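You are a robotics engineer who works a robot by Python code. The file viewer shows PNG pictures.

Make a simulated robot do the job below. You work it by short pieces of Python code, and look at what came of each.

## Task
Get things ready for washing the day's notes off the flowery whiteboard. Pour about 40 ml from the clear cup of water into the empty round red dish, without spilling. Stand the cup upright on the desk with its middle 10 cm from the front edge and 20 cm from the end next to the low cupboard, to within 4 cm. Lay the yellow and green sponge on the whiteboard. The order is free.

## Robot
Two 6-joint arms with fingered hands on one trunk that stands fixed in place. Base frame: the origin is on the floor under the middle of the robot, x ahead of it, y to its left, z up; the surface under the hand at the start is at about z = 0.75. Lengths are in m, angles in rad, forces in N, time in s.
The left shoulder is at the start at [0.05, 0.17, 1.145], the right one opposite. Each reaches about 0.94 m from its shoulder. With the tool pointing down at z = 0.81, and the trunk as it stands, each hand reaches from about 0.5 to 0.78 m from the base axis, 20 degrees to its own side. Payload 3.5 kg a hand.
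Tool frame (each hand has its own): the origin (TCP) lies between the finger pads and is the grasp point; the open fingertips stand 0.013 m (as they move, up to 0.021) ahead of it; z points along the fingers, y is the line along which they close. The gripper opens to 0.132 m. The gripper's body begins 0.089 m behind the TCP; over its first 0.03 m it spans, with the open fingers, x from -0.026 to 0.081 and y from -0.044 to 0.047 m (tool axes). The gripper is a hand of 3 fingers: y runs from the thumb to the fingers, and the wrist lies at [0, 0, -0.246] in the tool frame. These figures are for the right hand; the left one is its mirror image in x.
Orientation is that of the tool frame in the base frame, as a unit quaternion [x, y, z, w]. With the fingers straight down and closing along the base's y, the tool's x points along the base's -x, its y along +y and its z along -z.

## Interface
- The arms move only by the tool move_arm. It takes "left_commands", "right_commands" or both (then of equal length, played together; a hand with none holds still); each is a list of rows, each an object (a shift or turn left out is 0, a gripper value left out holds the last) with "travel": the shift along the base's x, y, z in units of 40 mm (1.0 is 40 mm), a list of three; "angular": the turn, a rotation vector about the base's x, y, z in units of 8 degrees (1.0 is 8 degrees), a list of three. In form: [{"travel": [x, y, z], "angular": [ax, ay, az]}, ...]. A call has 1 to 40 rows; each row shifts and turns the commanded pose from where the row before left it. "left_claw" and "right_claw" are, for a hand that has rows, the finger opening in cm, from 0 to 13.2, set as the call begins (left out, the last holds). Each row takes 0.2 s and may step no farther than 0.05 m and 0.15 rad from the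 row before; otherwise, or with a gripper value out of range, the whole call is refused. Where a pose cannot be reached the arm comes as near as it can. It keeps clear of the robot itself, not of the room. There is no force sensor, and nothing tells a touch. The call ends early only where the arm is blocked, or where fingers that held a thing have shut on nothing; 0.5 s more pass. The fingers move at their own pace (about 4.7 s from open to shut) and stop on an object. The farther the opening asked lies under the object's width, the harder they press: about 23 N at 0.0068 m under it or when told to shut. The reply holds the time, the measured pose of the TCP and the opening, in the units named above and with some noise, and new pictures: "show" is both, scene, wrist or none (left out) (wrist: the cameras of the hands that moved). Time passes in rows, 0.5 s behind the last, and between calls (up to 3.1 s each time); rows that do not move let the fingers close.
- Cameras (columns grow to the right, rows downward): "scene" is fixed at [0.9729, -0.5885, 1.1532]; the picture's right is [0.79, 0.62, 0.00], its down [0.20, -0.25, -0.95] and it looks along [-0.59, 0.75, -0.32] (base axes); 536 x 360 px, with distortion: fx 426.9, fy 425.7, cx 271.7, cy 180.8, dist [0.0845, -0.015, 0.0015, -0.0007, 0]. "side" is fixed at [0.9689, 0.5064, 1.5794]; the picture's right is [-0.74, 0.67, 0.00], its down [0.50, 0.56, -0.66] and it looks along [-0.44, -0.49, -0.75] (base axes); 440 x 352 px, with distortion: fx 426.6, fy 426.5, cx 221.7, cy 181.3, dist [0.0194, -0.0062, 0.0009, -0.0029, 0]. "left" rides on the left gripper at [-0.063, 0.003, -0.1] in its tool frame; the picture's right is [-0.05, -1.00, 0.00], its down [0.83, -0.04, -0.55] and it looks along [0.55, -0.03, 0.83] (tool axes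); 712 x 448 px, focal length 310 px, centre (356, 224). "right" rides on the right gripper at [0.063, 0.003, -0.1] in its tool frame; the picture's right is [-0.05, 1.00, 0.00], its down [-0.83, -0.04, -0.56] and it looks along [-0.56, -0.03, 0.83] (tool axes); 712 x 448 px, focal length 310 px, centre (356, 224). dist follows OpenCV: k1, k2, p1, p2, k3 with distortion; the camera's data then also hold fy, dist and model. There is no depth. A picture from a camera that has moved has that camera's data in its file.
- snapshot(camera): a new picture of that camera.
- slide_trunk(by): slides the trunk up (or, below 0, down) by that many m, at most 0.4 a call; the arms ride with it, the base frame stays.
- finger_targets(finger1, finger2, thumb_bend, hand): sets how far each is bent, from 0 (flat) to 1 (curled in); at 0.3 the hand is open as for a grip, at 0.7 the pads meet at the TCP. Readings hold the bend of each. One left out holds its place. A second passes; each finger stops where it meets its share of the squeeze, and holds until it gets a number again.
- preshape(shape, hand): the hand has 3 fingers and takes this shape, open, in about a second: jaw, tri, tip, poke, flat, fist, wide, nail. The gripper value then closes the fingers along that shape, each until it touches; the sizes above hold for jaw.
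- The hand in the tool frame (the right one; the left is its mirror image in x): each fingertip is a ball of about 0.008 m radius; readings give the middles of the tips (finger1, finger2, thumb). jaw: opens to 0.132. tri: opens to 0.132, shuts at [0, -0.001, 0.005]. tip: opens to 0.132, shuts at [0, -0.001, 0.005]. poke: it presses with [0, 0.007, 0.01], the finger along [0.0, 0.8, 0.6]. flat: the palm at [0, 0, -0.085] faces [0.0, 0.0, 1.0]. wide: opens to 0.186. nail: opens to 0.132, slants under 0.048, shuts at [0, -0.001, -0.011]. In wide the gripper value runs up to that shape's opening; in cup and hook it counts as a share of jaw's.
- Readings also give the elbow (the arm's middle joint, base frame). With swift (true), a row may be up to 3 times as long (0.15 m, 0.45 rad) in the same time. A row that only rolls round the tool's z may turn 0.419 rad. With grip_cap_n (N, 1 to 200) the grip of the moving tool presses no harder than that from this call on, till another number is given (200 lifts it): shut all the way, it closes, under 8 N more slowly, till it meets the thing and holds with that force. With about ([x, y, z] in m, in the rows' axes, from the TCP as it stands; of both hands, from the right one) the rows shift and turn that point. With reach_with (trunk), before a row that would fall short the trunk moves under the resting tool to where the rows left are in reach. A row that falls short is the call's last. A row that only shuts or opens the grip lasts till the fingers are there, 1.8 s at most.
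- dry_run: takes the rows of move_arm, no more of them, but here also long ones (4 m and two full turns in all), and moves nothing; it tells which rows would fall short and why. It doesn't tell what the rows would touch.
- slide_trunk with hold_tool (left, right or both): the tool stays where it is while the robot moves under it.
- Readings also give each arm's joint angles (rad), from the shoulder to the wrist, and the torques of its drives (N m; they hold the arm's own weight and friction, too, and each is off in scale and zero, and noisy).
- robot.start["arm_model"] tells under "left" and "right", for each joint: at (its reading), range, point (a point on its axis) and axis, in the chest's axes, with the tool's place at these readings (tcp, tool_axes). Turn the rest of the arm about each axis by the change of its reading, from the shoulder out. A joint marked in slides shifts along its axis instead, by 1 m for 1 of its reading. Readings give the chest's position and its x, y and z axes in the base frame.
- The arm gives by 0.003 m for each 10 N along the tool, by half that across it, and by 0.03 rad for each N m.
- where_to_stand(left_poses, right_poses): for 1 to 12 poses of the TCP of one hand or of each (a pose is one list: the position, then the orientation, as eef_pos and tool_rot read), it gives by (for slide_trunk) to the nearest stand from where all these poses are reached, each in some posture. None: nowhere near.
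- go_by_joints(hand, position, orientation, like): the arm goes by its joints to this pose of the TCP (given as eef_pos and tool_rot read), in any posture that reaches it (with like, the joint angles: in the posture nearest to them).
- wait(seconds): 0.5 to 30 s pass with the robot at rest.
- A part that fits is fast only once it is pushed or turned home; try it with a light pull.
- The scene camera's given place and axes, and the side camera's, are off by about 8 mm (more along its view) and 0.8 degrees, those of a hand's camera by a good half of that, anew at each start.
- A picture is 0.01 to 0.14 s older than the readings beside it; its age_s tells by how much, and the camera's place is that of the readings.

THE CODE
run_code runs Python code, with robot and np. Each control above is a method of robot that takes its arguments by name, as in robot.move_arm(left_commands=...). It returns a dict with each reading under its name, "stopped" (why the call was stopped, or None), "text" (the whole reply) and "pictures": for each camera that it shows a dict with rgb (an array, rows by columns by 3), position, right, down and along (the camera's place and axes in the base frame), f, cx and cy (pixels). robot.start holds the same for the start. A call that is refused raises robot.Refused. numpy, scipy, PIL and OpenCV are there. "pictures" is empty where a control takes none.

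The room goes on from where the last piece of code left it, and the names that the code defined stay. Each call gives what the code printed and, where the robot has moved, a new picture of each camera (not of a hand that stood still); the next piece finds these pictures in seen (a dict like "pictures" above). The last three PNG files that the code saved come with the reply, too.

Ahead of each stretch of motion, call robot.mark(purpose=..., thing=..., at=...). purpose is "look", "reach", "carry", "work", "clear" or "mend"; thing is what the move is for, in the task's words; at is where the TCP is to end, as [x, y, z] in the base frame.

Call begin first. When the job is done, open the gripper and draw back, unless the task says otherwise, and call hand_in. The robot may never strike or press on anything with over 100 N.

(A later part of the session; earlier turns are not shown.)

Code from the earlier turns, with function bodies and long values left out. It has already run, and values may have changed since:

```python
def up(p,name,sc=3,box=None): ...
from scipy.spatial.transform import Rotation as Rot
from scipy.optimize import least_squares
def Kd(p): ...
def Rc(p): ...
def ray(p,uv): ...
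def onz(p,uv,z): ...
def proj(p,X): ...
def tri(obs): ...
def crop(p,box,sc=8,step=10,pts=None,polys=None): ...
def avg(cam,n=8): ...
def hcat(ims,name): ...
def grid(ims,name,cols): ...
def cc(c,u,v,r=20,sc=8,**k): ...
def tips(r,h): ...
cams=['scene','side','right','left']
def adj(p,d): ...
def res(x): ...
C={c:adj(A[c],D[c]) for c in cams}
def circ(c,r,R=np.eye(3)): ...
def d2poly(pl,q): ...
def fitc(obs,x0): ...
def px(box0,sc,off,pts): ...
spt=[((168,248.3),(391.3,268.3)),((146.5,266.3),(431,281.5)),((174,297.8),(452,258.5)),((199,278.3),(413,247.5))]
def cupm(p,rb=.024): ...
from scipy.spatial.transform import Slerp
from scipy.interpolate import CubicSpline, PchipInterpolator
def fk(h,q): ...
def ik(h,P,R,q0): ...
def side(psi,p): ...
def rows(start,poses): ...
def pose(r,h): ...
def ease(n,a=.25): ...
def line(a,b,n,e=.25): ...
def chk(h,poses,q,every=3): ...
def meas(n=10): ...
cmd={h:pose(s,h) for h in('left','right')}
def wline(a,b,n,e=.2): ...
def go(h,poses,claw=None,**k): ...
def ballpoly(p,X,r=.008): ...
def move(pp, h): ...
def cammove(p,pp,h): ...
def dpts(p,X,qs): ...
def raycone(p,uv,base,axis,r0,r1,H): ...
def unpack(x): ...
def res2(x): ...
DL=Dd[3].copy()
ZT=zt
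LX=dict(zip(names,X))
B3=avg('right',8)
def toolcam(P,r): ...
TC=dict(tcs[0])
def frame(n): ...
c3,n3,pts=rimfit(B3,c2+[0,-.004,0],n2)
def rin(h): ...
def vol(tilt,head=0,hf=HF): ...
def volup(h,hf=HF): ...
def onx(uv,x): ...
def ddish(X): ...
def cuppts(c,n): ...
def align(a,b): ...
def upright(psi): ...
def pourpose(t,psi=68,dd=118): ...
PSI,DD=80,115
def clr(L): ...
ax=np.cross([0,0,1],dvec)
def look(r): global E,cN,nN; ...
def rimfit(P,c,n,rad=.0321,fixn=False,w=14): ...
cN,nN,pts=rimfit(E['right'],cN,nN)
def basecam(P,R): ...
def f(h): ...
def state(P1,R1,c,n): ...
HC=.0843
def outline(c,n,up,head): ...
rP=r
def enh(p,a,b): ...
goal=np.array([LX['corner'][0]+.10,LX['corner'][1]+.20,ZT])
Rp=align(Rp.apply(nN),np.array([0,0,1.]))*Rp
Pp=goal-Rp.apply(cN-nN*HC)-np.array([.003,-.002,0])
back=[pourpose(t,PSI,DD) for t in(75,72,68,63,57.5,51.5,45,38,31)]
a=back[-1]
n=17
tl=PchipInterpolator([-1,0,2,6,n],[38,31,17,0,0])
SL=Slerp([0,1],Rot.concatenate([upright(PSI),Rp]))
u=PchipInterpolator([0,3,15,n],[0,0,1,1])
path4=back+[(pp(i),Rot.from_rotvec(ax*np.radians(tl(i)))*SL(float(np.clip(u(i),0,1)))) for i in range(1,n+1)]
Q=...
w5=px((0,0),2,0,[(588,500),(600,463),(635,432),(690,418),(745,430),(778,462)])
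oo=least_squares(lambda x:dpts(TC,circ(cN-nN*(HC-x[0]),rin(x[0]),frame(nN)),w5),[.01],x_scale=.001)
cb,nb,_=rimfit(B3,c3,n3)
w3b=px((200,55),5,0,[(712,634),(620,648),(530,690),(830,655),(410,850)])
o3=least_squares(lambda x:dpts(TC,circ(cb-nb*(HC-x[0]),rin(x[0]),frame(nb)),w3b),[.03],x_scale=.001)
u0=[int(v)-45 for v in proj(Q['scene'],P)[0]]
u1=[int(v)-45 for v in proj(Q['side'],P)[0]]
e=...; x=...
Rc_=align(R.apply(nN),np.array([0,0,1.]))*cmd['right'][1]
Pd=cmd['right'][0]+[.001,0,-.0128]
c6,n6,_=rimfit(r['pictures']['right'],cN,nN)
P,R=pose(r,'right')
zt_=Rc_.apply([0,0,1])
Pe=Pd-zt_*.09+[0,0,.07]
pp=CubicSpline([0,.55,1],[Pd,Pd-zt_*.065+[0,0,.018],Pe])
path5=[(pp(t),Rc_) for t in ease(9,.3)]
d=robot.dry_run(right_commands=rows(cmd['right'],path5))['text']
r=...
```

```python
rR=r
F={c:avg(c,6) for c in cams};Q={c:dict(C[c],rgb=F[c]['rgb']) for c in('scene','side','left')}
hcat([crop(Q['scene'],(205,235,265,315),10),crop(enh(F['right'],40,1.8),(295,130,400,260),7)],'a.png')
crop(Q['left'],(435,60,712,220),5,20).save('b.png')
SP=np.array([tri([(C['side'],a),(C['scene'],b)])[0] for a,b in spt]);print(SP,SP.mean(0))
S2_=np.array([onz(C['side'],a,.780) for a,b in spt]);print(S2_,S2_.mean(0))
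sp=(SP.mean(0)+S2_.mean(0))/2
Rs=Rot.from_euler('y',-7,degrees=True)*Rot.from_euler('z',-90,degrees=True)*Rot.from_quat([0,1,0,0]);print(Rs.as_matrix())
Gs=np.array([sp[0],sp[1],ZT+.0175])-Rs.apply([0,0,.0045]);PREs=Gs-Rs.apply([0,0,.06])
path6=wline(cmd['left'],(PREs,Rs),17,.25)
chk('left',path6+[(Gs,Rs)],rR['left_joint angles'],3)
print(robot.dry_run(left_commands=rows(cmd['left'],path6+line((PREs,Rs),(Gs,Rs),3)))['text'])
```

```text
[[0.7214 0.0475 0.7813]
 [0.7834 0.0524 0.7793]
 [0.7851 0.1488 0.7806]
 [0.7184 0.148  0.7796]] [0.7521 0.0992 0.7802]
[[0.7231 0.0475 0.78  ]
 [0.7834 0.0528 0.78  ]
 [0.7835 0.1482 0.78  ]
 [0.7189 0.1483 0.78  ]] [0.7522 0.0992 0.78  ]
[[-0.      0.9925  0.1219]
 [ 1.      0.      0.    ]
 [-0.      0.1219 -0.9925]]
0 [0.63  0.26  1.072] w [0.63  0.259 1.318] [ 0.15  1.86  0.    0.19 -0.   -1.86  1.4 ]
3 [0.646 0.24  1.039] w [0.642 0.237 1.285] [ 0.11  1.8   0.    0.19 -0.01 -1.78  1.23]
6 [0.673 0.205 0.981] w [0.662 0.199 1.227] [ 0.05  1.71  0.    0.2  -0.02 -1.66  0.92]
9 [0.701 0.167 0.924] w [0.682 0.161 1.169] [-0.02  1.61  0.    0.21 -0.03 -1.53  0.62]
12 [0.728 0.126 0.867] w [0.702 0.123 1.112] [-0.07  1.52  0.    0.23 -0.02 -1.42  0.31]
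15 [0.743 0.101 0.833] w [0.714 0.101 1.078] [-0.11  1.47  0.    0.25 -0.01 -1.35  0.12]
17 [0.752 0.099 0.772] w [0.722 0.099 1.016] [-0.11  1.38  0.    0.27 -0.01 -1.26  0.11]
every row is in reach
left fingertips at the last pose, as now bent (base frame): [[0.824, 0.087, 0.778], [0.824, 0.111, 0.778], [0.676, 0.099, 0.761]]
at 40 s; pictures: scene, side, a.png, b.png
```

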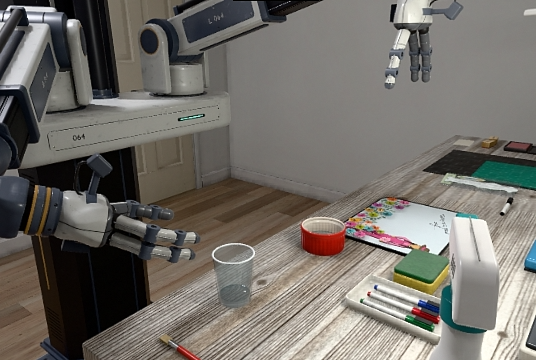

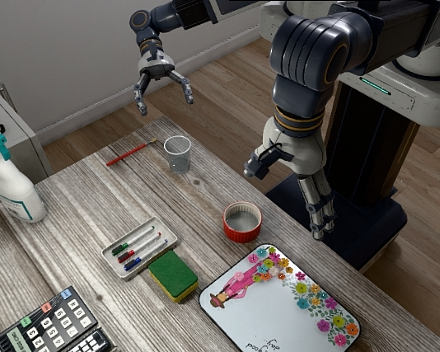

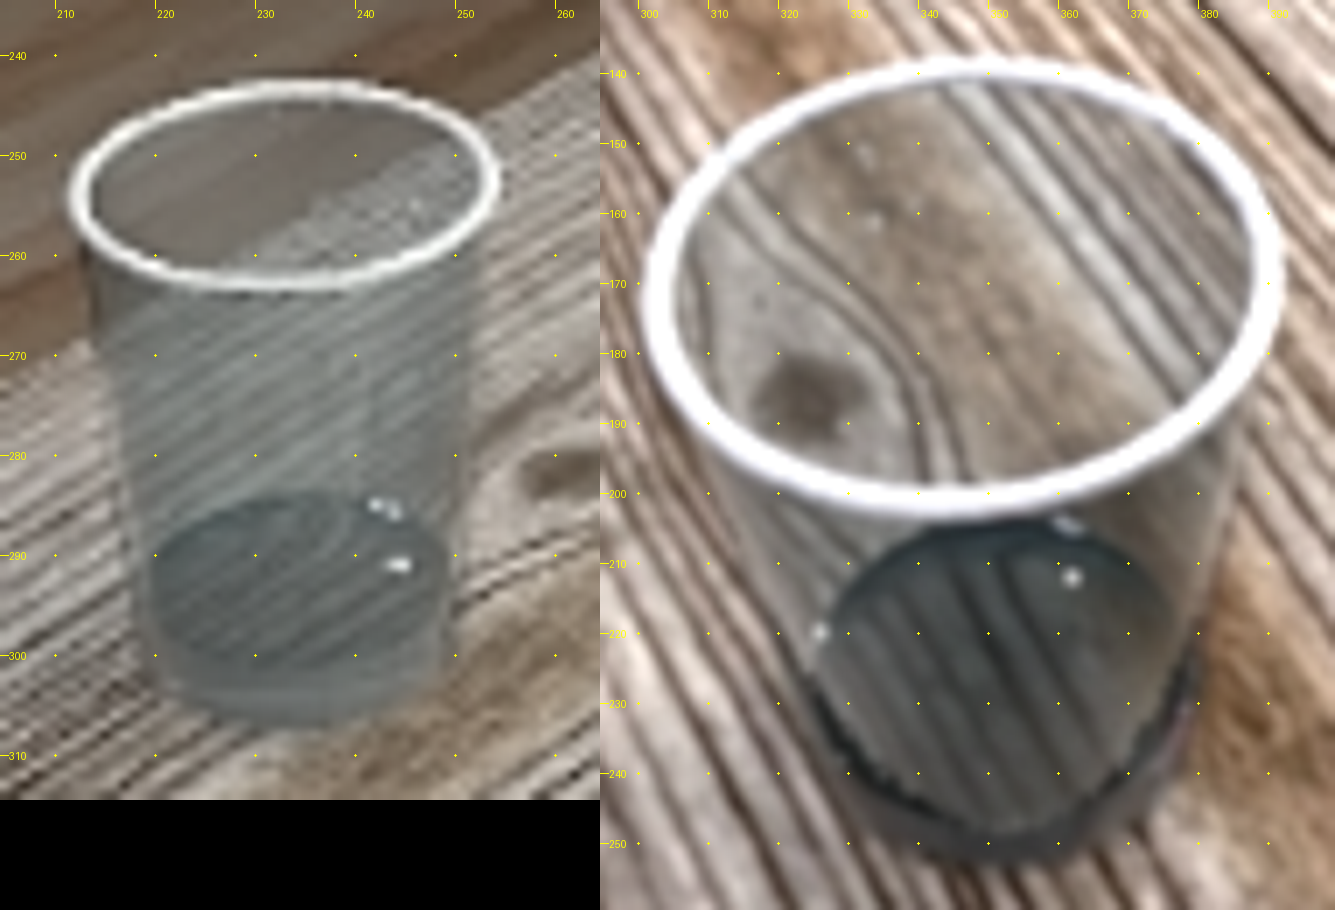

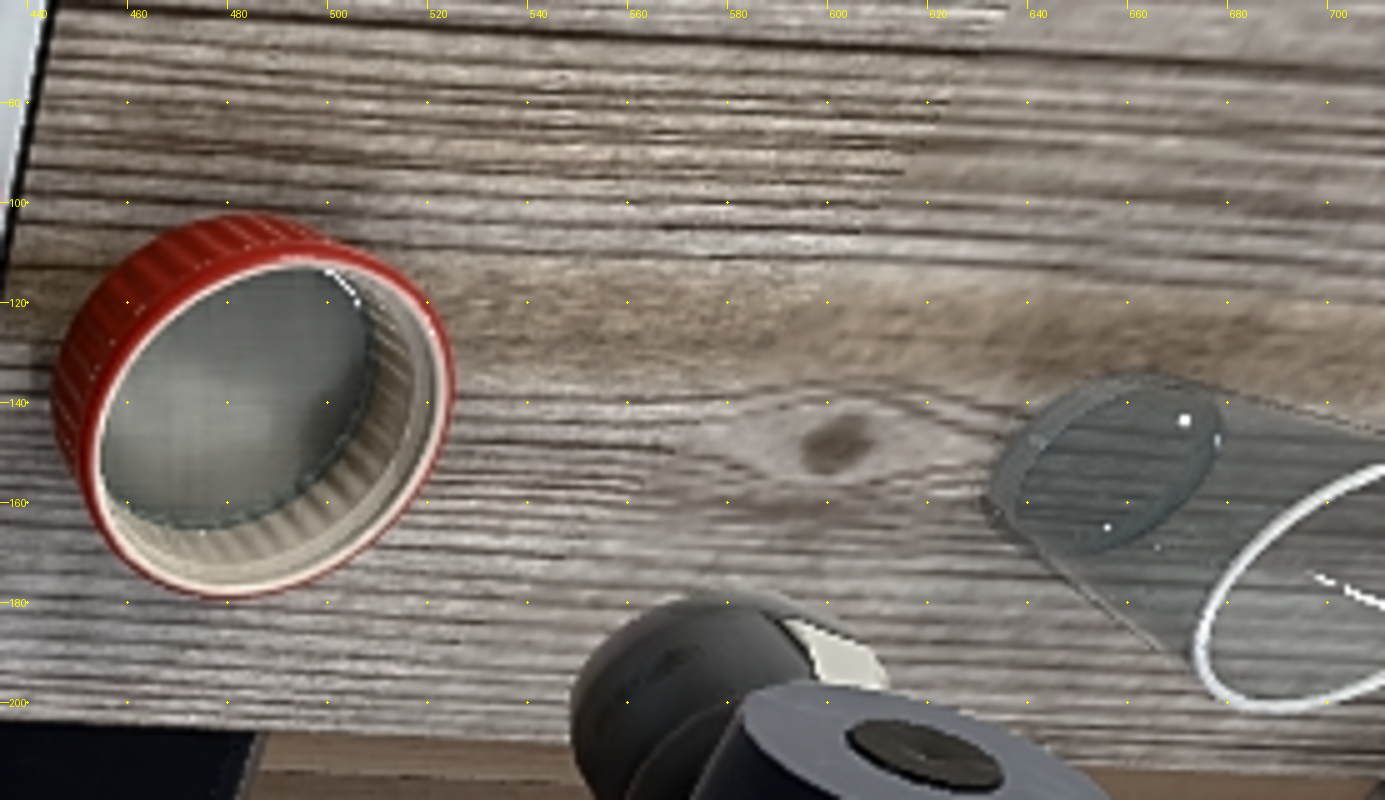

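```python
ro=px((205,235),10,0,[(79,195),(105,148),(180,108),(300,88),(410,102),(470,135),(492,180),(465,230),(390,270),(280,286),(170,273),(105,242)])
wo=px((205,235),10,0,[(150,590),(170,545),(230,507),(310,492),(380,505),(435,540),(447,580),(420,630),(360,662),(290,672),(215,660),(165,628)])
lro=px((435,60),5,0,[(1380,470),(1300,512),(1230,580),(1201,650),(1225,695),(1280,707),(1370,688)]);lwo=px((435,60),5,0,[(1020,500),(1045,445),(1100,400),(1165,384),(1210,400),(1220,445),(1185,503),(1130,542),(1075,553)])
f=lambda x:np.r_[dpts(C['scene'],circ(x[:3],.0321),ro),dpts(C['left'],circ(x[:3],.0321),lro),dpts(C['scene'],circ([x[0],x[1],x[2]-.0849+x[3]],x[4]),wo),dpts(C['left'],circ([x[0],x[1],x[2]-.0849+x[3]],x[4]),lwo)]
oo=least_squares(f,[.54,-.15,.835,.012,.024],x_scale=.001);print(oo.x,np.abs(oo.fun).mean(),'poured',volup(.0312)-volup(oo.x[3]),'from edges',oo.x[:2]-LX['corner'][:2])
robot.mark(purpose='reach',thing='yellow and green sponge',at=[float(v) for v in Gs])
r=go('left',path6,claw=9.2);rS=r
L1=avg('left',6);Q={c:dict(C[c],rgb=avg(c,4)['rgb']) for c in('scene','side')}
p=adj(L1,DL);tl_=tips(r,'left');spq=np.vstack([(SP+S2_)/2,(SP[:1]+S2_[:1])/2])
crop(p,(100,60,620,400),3,20,polys=[proj(p,spq)]+[ballpoly(p,X) for X in tl_]).save('a.png')
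hcat([cc(Q[c],*proj(Q[c],PREs-[0,0,.02])[0],50,8,polys=[ballpoly(Q[c],X) for X in tl_]) for c in Q],'b.png')
```

```text
[ 0.5415 -0.1493  0.835   0.0135  0.0245] 0.22846302999720497 poured 36.049920545544 from edges [0.1004 0.201 ]
t 44.4 stopped None pos [0.7436 0.0982 0.8333] err [-0.0007 -0.001   0.0021] rot err deg [-0.07  0.27 -0.17] w 0.0906 tips [[-0.0118, 0.0535, 0.0056], [0.0124, 0.0535, 0.0055], [-0.0003, -0.0549, 0.0042]] q [-0.106, 1.473, 0.0, 0.25, -0.01, -1.356, 0.105] chest [0.0004, 0.0005, 1.1436]
at 44 s; pictures: scene, left, side, a.png, b.png
```

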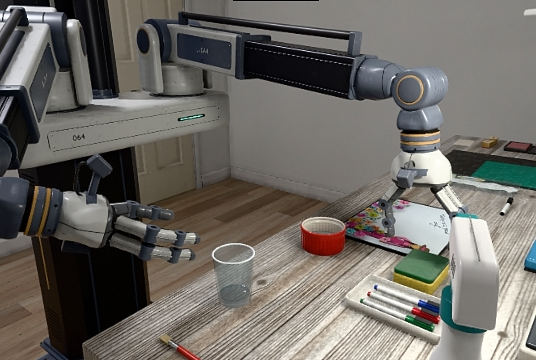

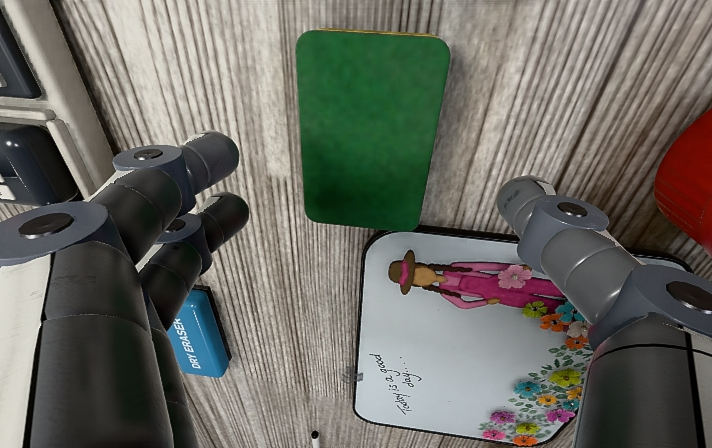

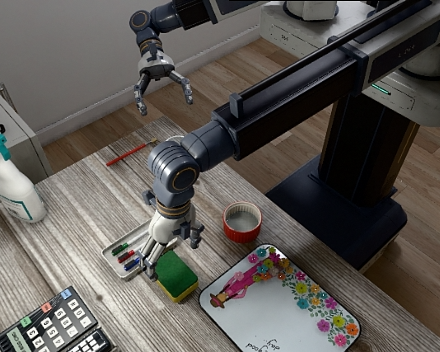

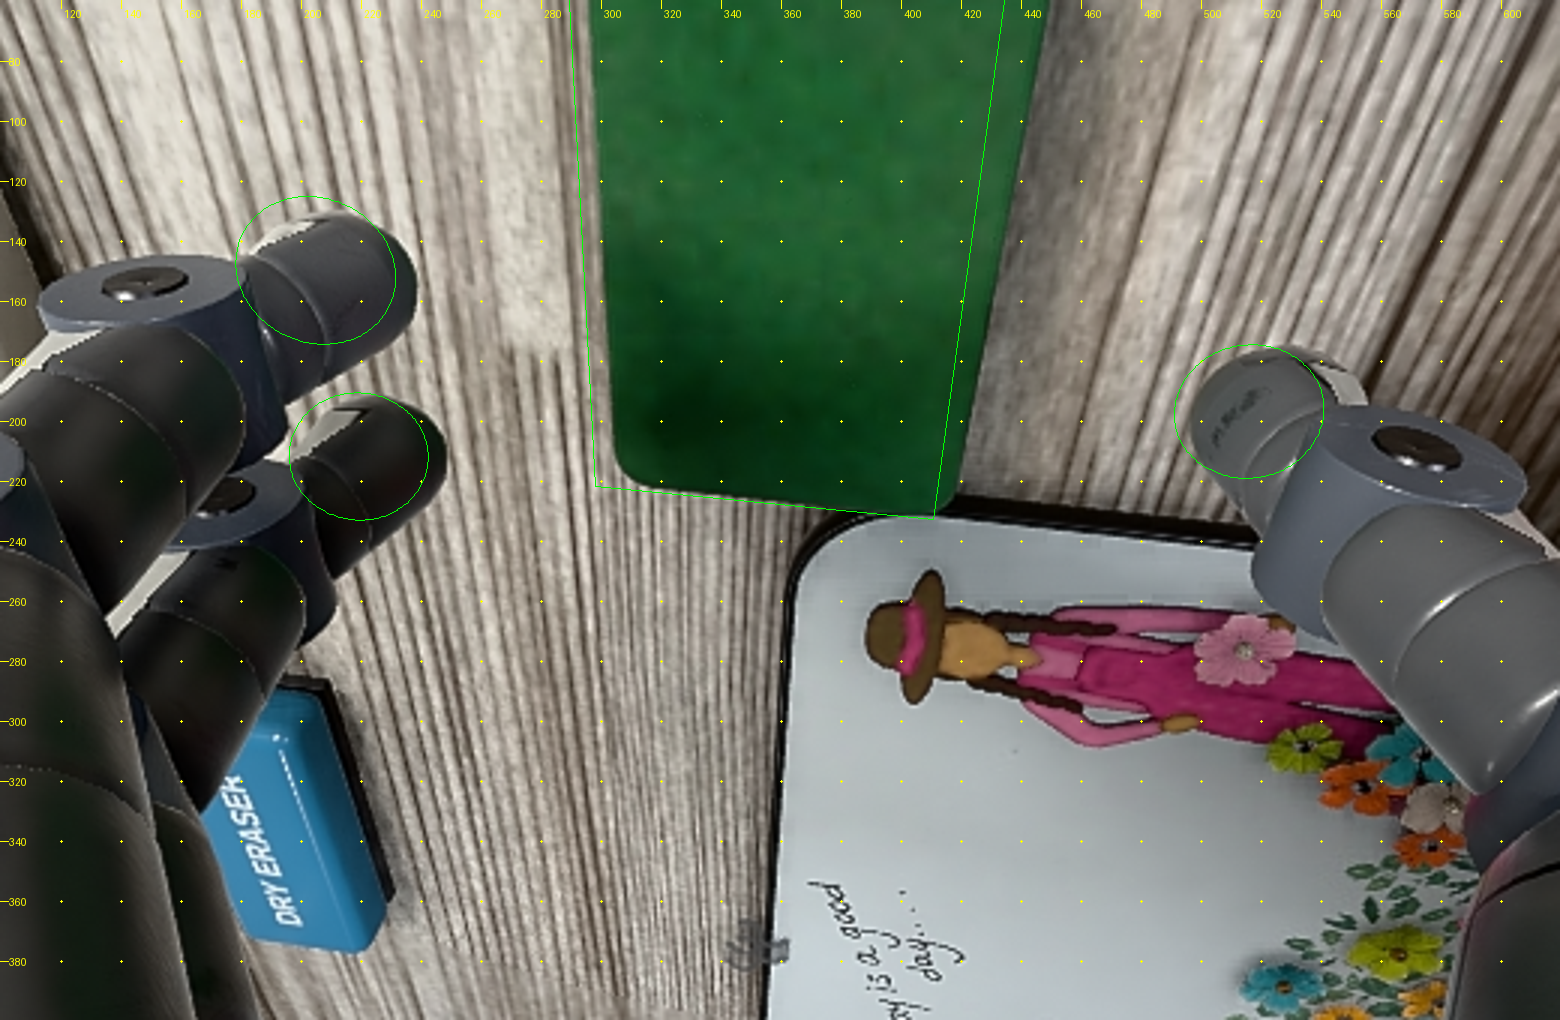

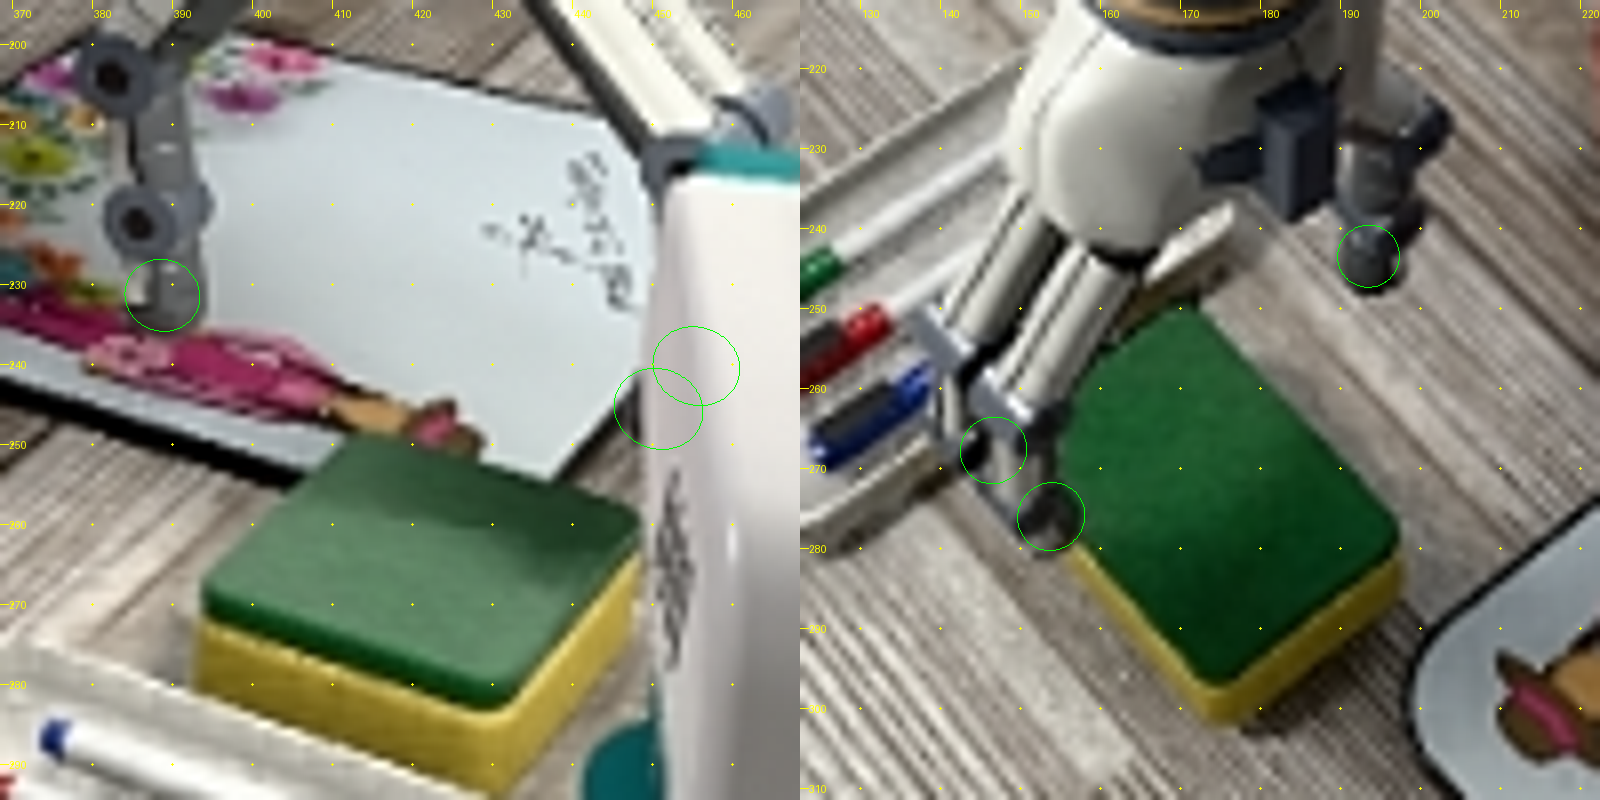

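```python
Rs=Rot.from_euler('y',-6,degrees=True)*Rot.from_euler('z',-90,degrees=True)*Rot.from_quat([0,1,0,0])
Gs=np.array([sp[0]-.0012,sp[1],ZT+.0175])-Rs.apply([0,0,.0045])
path7=line(cmd['left'],(Gs,Rs),7,.35)
d=robot.dry_run(left_commands=rows(cmd['left'],path7))['text'];print(d)
if d.startswith('every'):
    robot.mark(purpose='reach',thing='yellow and green sponge',at=[float(v) for v in Gs])
    r=go('left',path7)
    if not r['stopped']: r=go('left',[cmd['left']]*5,claw=0,grip_cap_n=8)
rSG=r
```

```text
every row is in reach
left fingertips at the last pose, as now bent (base frame): [[0.802, 0.087, 0.773], [0.802, 0.111, 0.773], [0.694, 0.099, 0.764]]
t 46.2 stopped None pos [0.7489 0.1001 0.7735] err [-0.0016  0.0009  0.0018] rot err deg [ 0.    0.17 -0.08] w 0.0906 tips [[-0.0118, 0.0535, 0.0056], [0.0124, 0.0535, 0.0055], [-0.0003, -0.0549, 0.0042]] q [-0.103, 1.389, 0.0, 0.269, -0.01, -1.288, 0.103] chest [0.0004, 0.0005, 1.1436]
t 52.1 stopped None pos [0.7488 0.0997 0.7746] err [-0.0017  0.0005  0.0029] rot err deg [ 0.09  0.25 -0.08] w 0.0342 tips [[-0.0122, 0.0071, 0.0047], [0.0124, 0.0082, 0.0052], [-0.0003, -0.0431, 0.0033]] q [-0.103, 1.389, 0.0, 0.269, -0.012, -1.29, 0.105] chest [0.0003, 0.0005, 1.1436]
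at 52 s; pictures: scene, left, side
```

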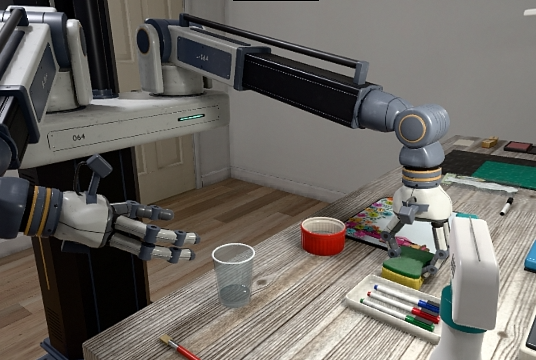

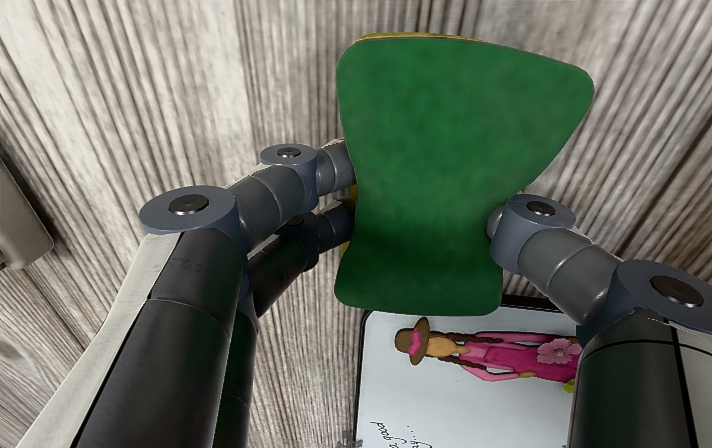

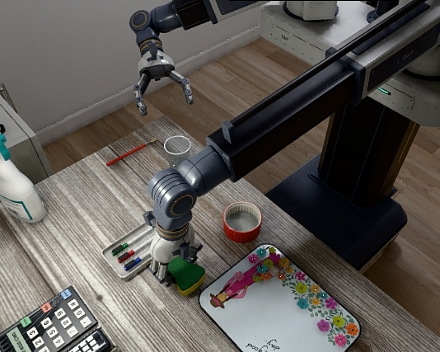

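```python
Ps=np.array([.682,.305,Gs[2]+.0095])
pp=PchipInterpolator([-1,0,4,7,13,16,21,22],[Gs,Gs,Gs+[-.002,.002,.036],Gs+[-.012,.032,.052],Ps+[.010,-.03,.042],Ps+[.001,-.002,.028],Ps,Ps])
path8=[(pp(i),Rs) for i in range(1,22)]
d=robot.dry_run(left_commands=rows(cmd['left'],path8))['text'];print(d)
if d.startswith('every'):
    robot.mark(purpose='carry',thing='yellow and green sponge',at=[float(v) for v in Ps])
    r=go('left',path8)
Q={c:dict(C[c],rgb=avg(c,4)['rgb']) for c in('scene','side')}
hcat([cc(Q[c],*proj(Q[c],Ps)[0],45,7) for c in Q]+[crop(avg('right',4),(250,0,370,70),6)],'b.png')
```

```text
every row is in reach
left fingertips at the last pose, as now bent (base frame): [[0.689, 0.293, 0.779], [0.689, 0.317, 0.779], [0.638, 0.305, 0.775]]
t 56.6 stopped None pos [0.6809 0.305  0.7835] err [-0.0011  0.      0.0023] rot err deg [ 0.09  0.09 -0.08] w 0.0313 tips [[-0.0121, 0.0061, 0.0042], [0.0123, 0.007, 0.0054], [-0.0003, -0.0431, 0.0033]] q [0.22, 1.388, 0.0, 0.211, 0.023, -1.288, -0.227] chest [0.0003, 0.0008, 1.1436]
at 57 s; pictures: scene, left, side, b.png
```

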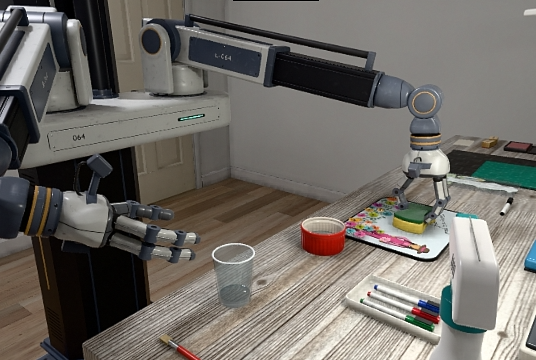

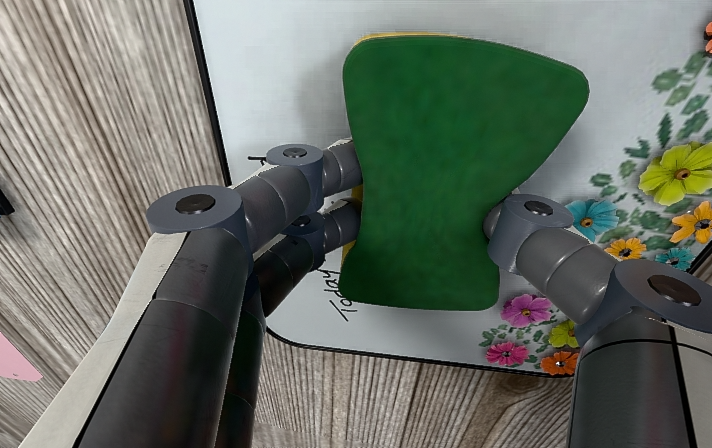

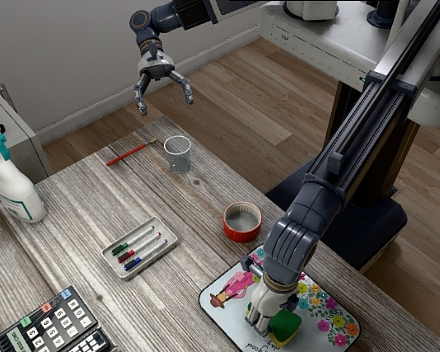

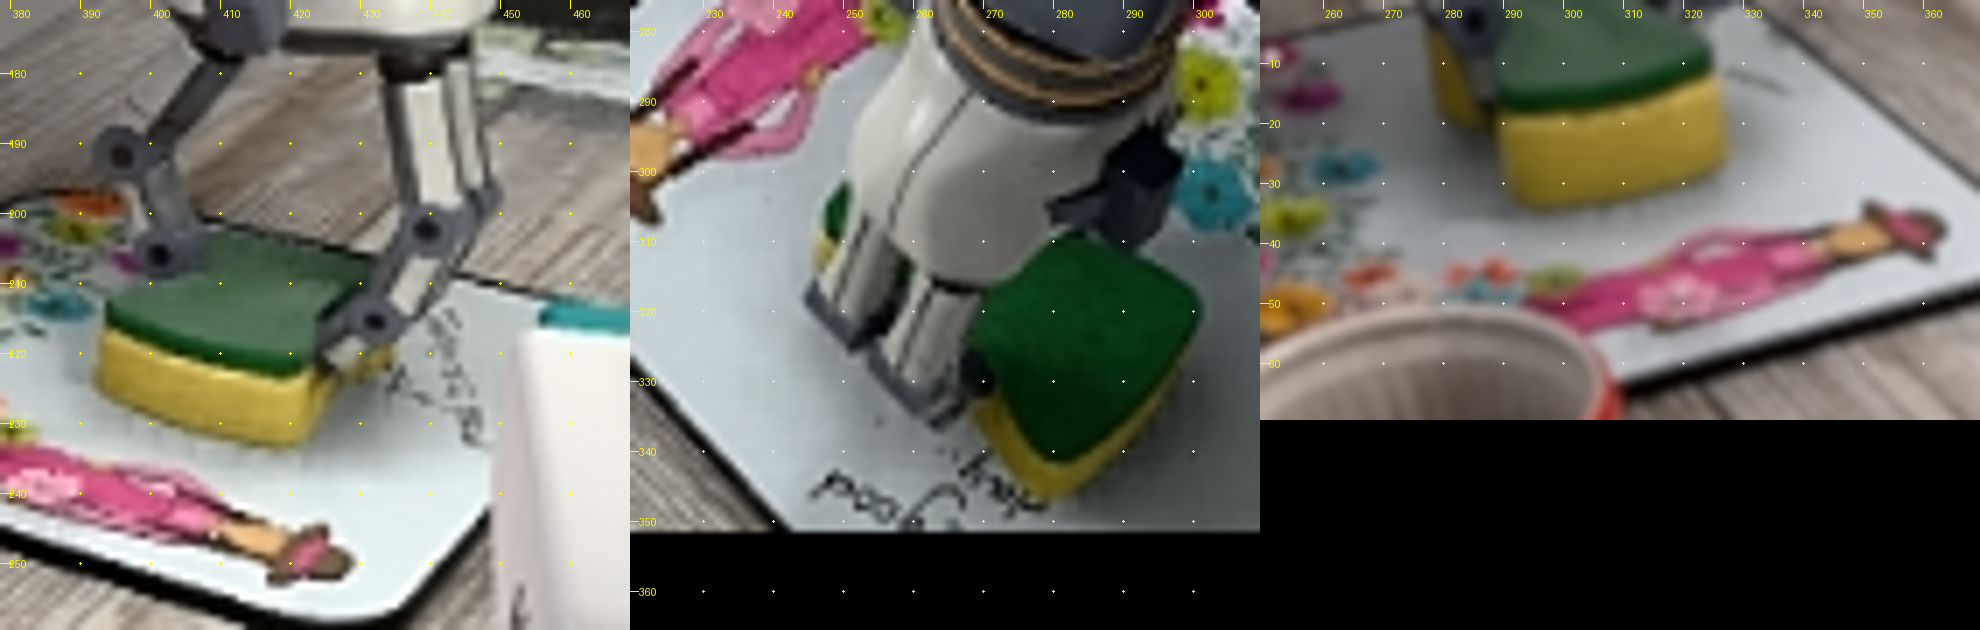

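```python
Pd=Ps+[0,0,-.003];Pe=Pd-Rs.apply([0,0,.12])
robot.mark(purpose='clear',thing='yellow and green sponge',at=[float(v) for v in Pe])
r=go('left',[(Ps+[0,0,-.002],Rs)]+[(Pd,Rs)]*9,claw=9.6)
if r['left_width']>.085: r=go('left',line(cmd['left'],(Pe,Rs),9,.35))
F={c:avg(c,4) for c in cams}
up(F['scene'],'a.png',3);up(F['side'],'b.png',2.5)
```

```text
t 58.7 stopped None pos [0.681  0.3047 0.7802] err [-0.001  -0.0003  0.002 ] rot err deg [ 0.09  0.09 -0.08] w 0.0967 tips [[-0.0124, 0.0563, 0.0054], [0.0119, 0.0559, 0.0051], [-0.0011, -0.0566, 0.0037]] q [0.22, 1.382, 0.0, 0.211, 0.023, -1.285, -0.227] chest [0.0003, 0.0008, 1.1436]
t 61.1 stopped None pos [0.6679 0.3045 0.8997] err [-0.0016 -0.0005  0.0022] rot err deg [ 0.09  0.09 -0.08] w 0.0967 tips [[-0.0124, 0.0563, 0.0054], [0.0119, 0.0559, 0.0051], [-0.0011, -0.0566, 0.0037]] q [0.223, 1.574, 0.0, 0.187, 0.021, -1.475, -0.227] chest [0.0003, 0.0008, 1.1436]
at 61 s; pictures: scene, left, side, a.png, b.png
```

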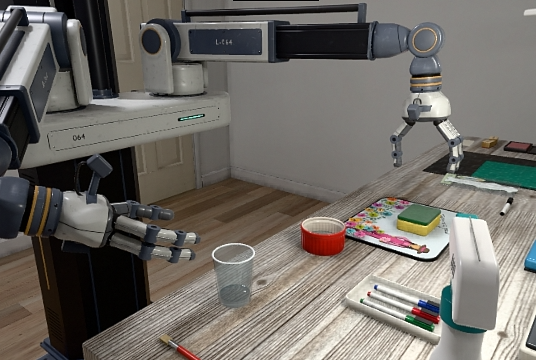

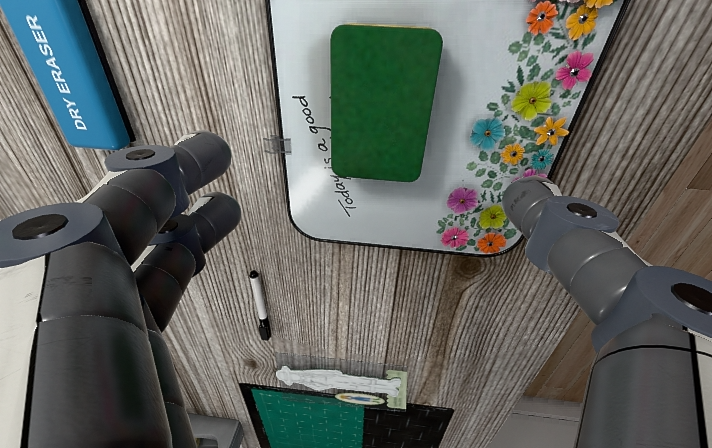

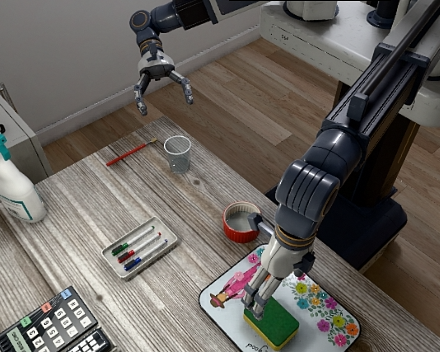

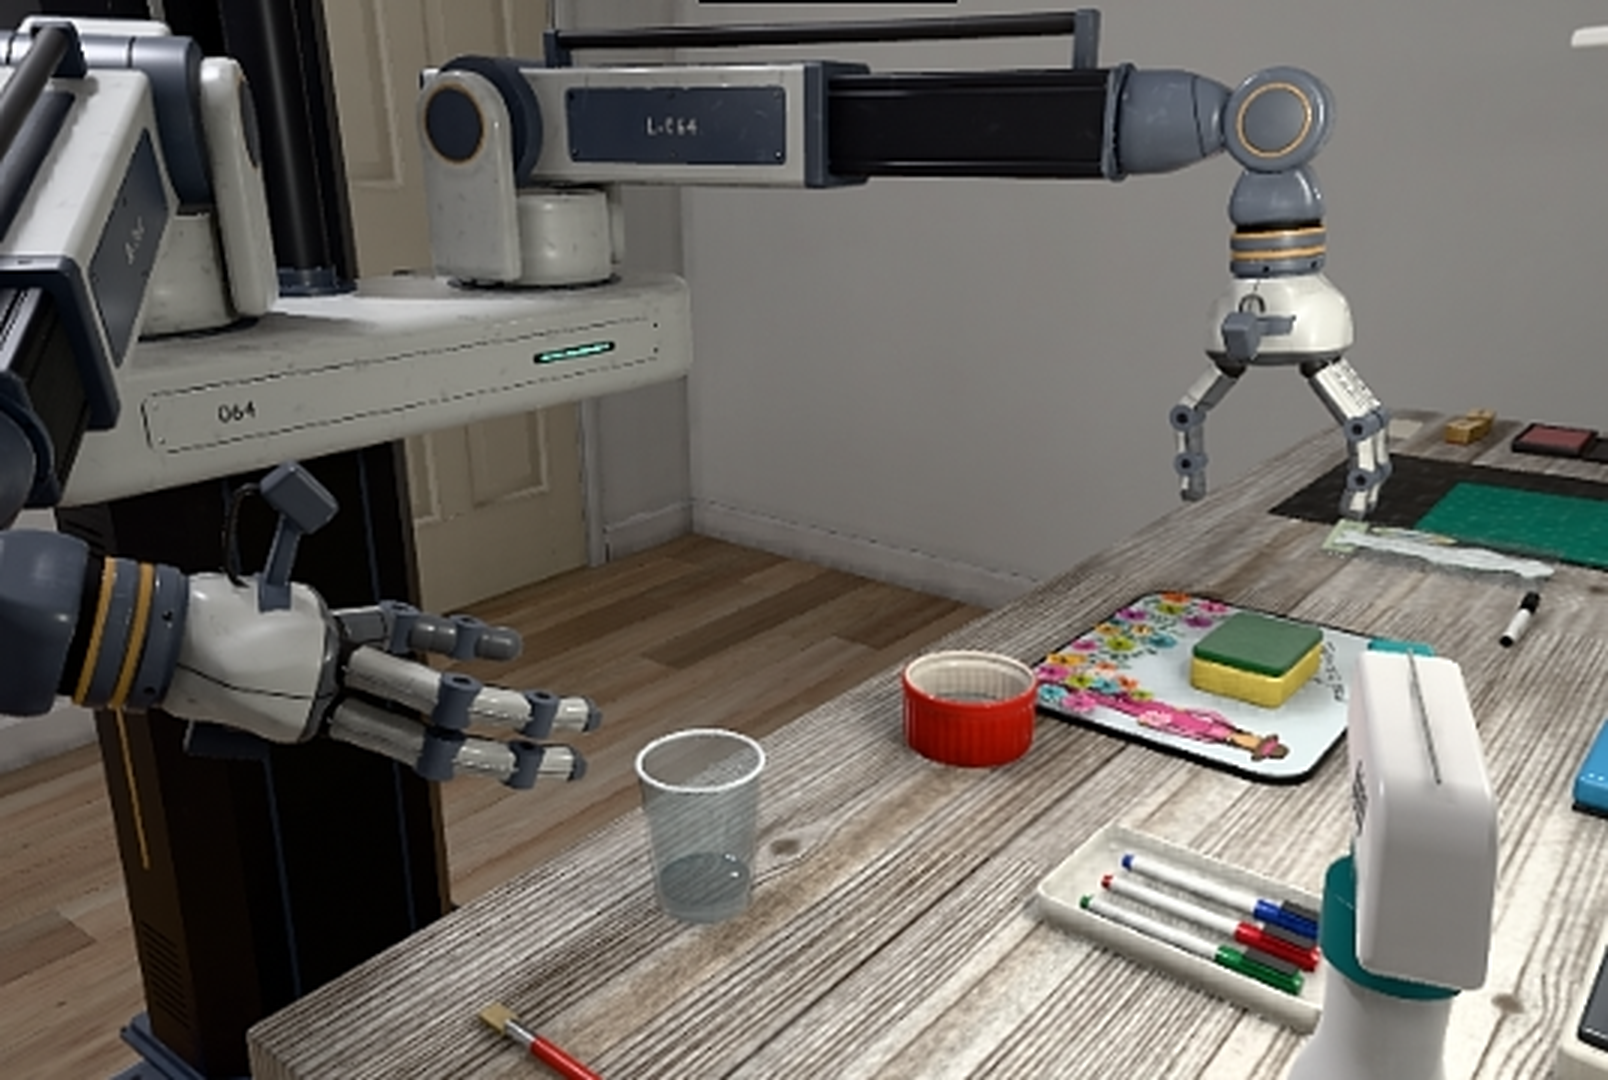

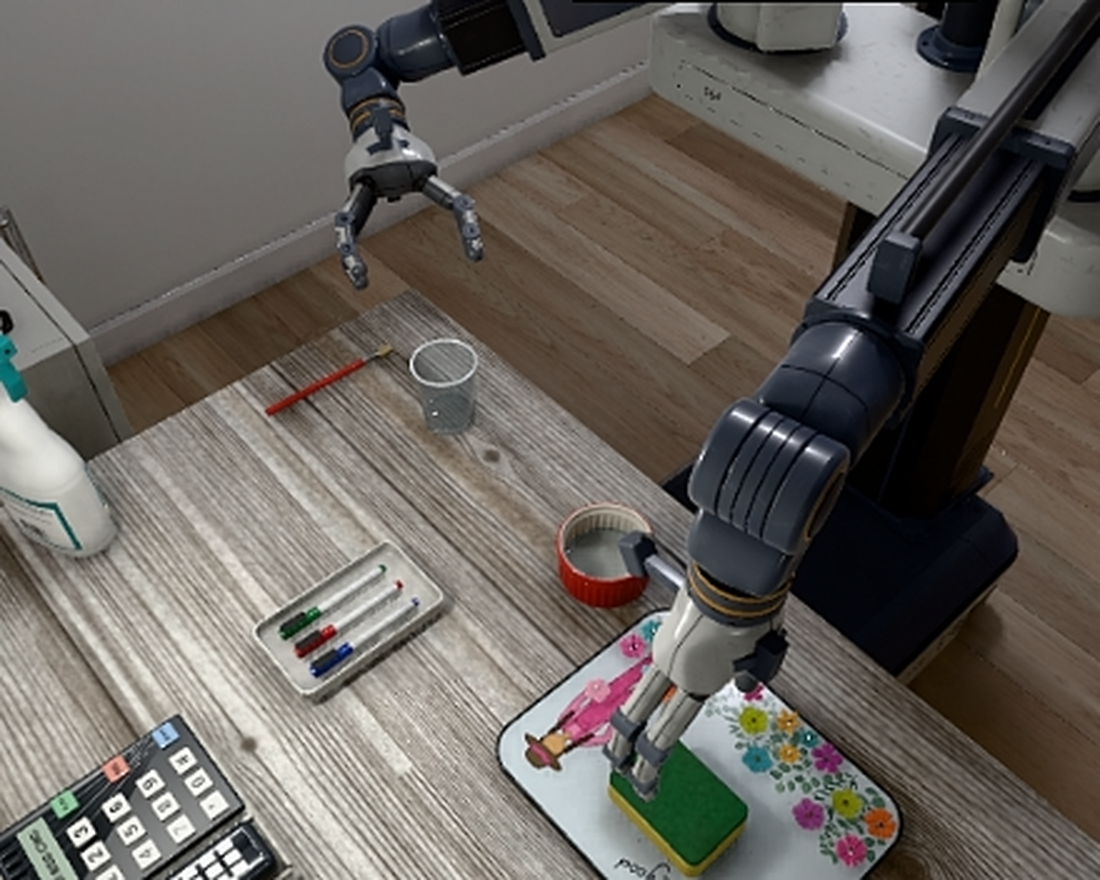

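Request:
hand_in()

```text
Handed in.
```

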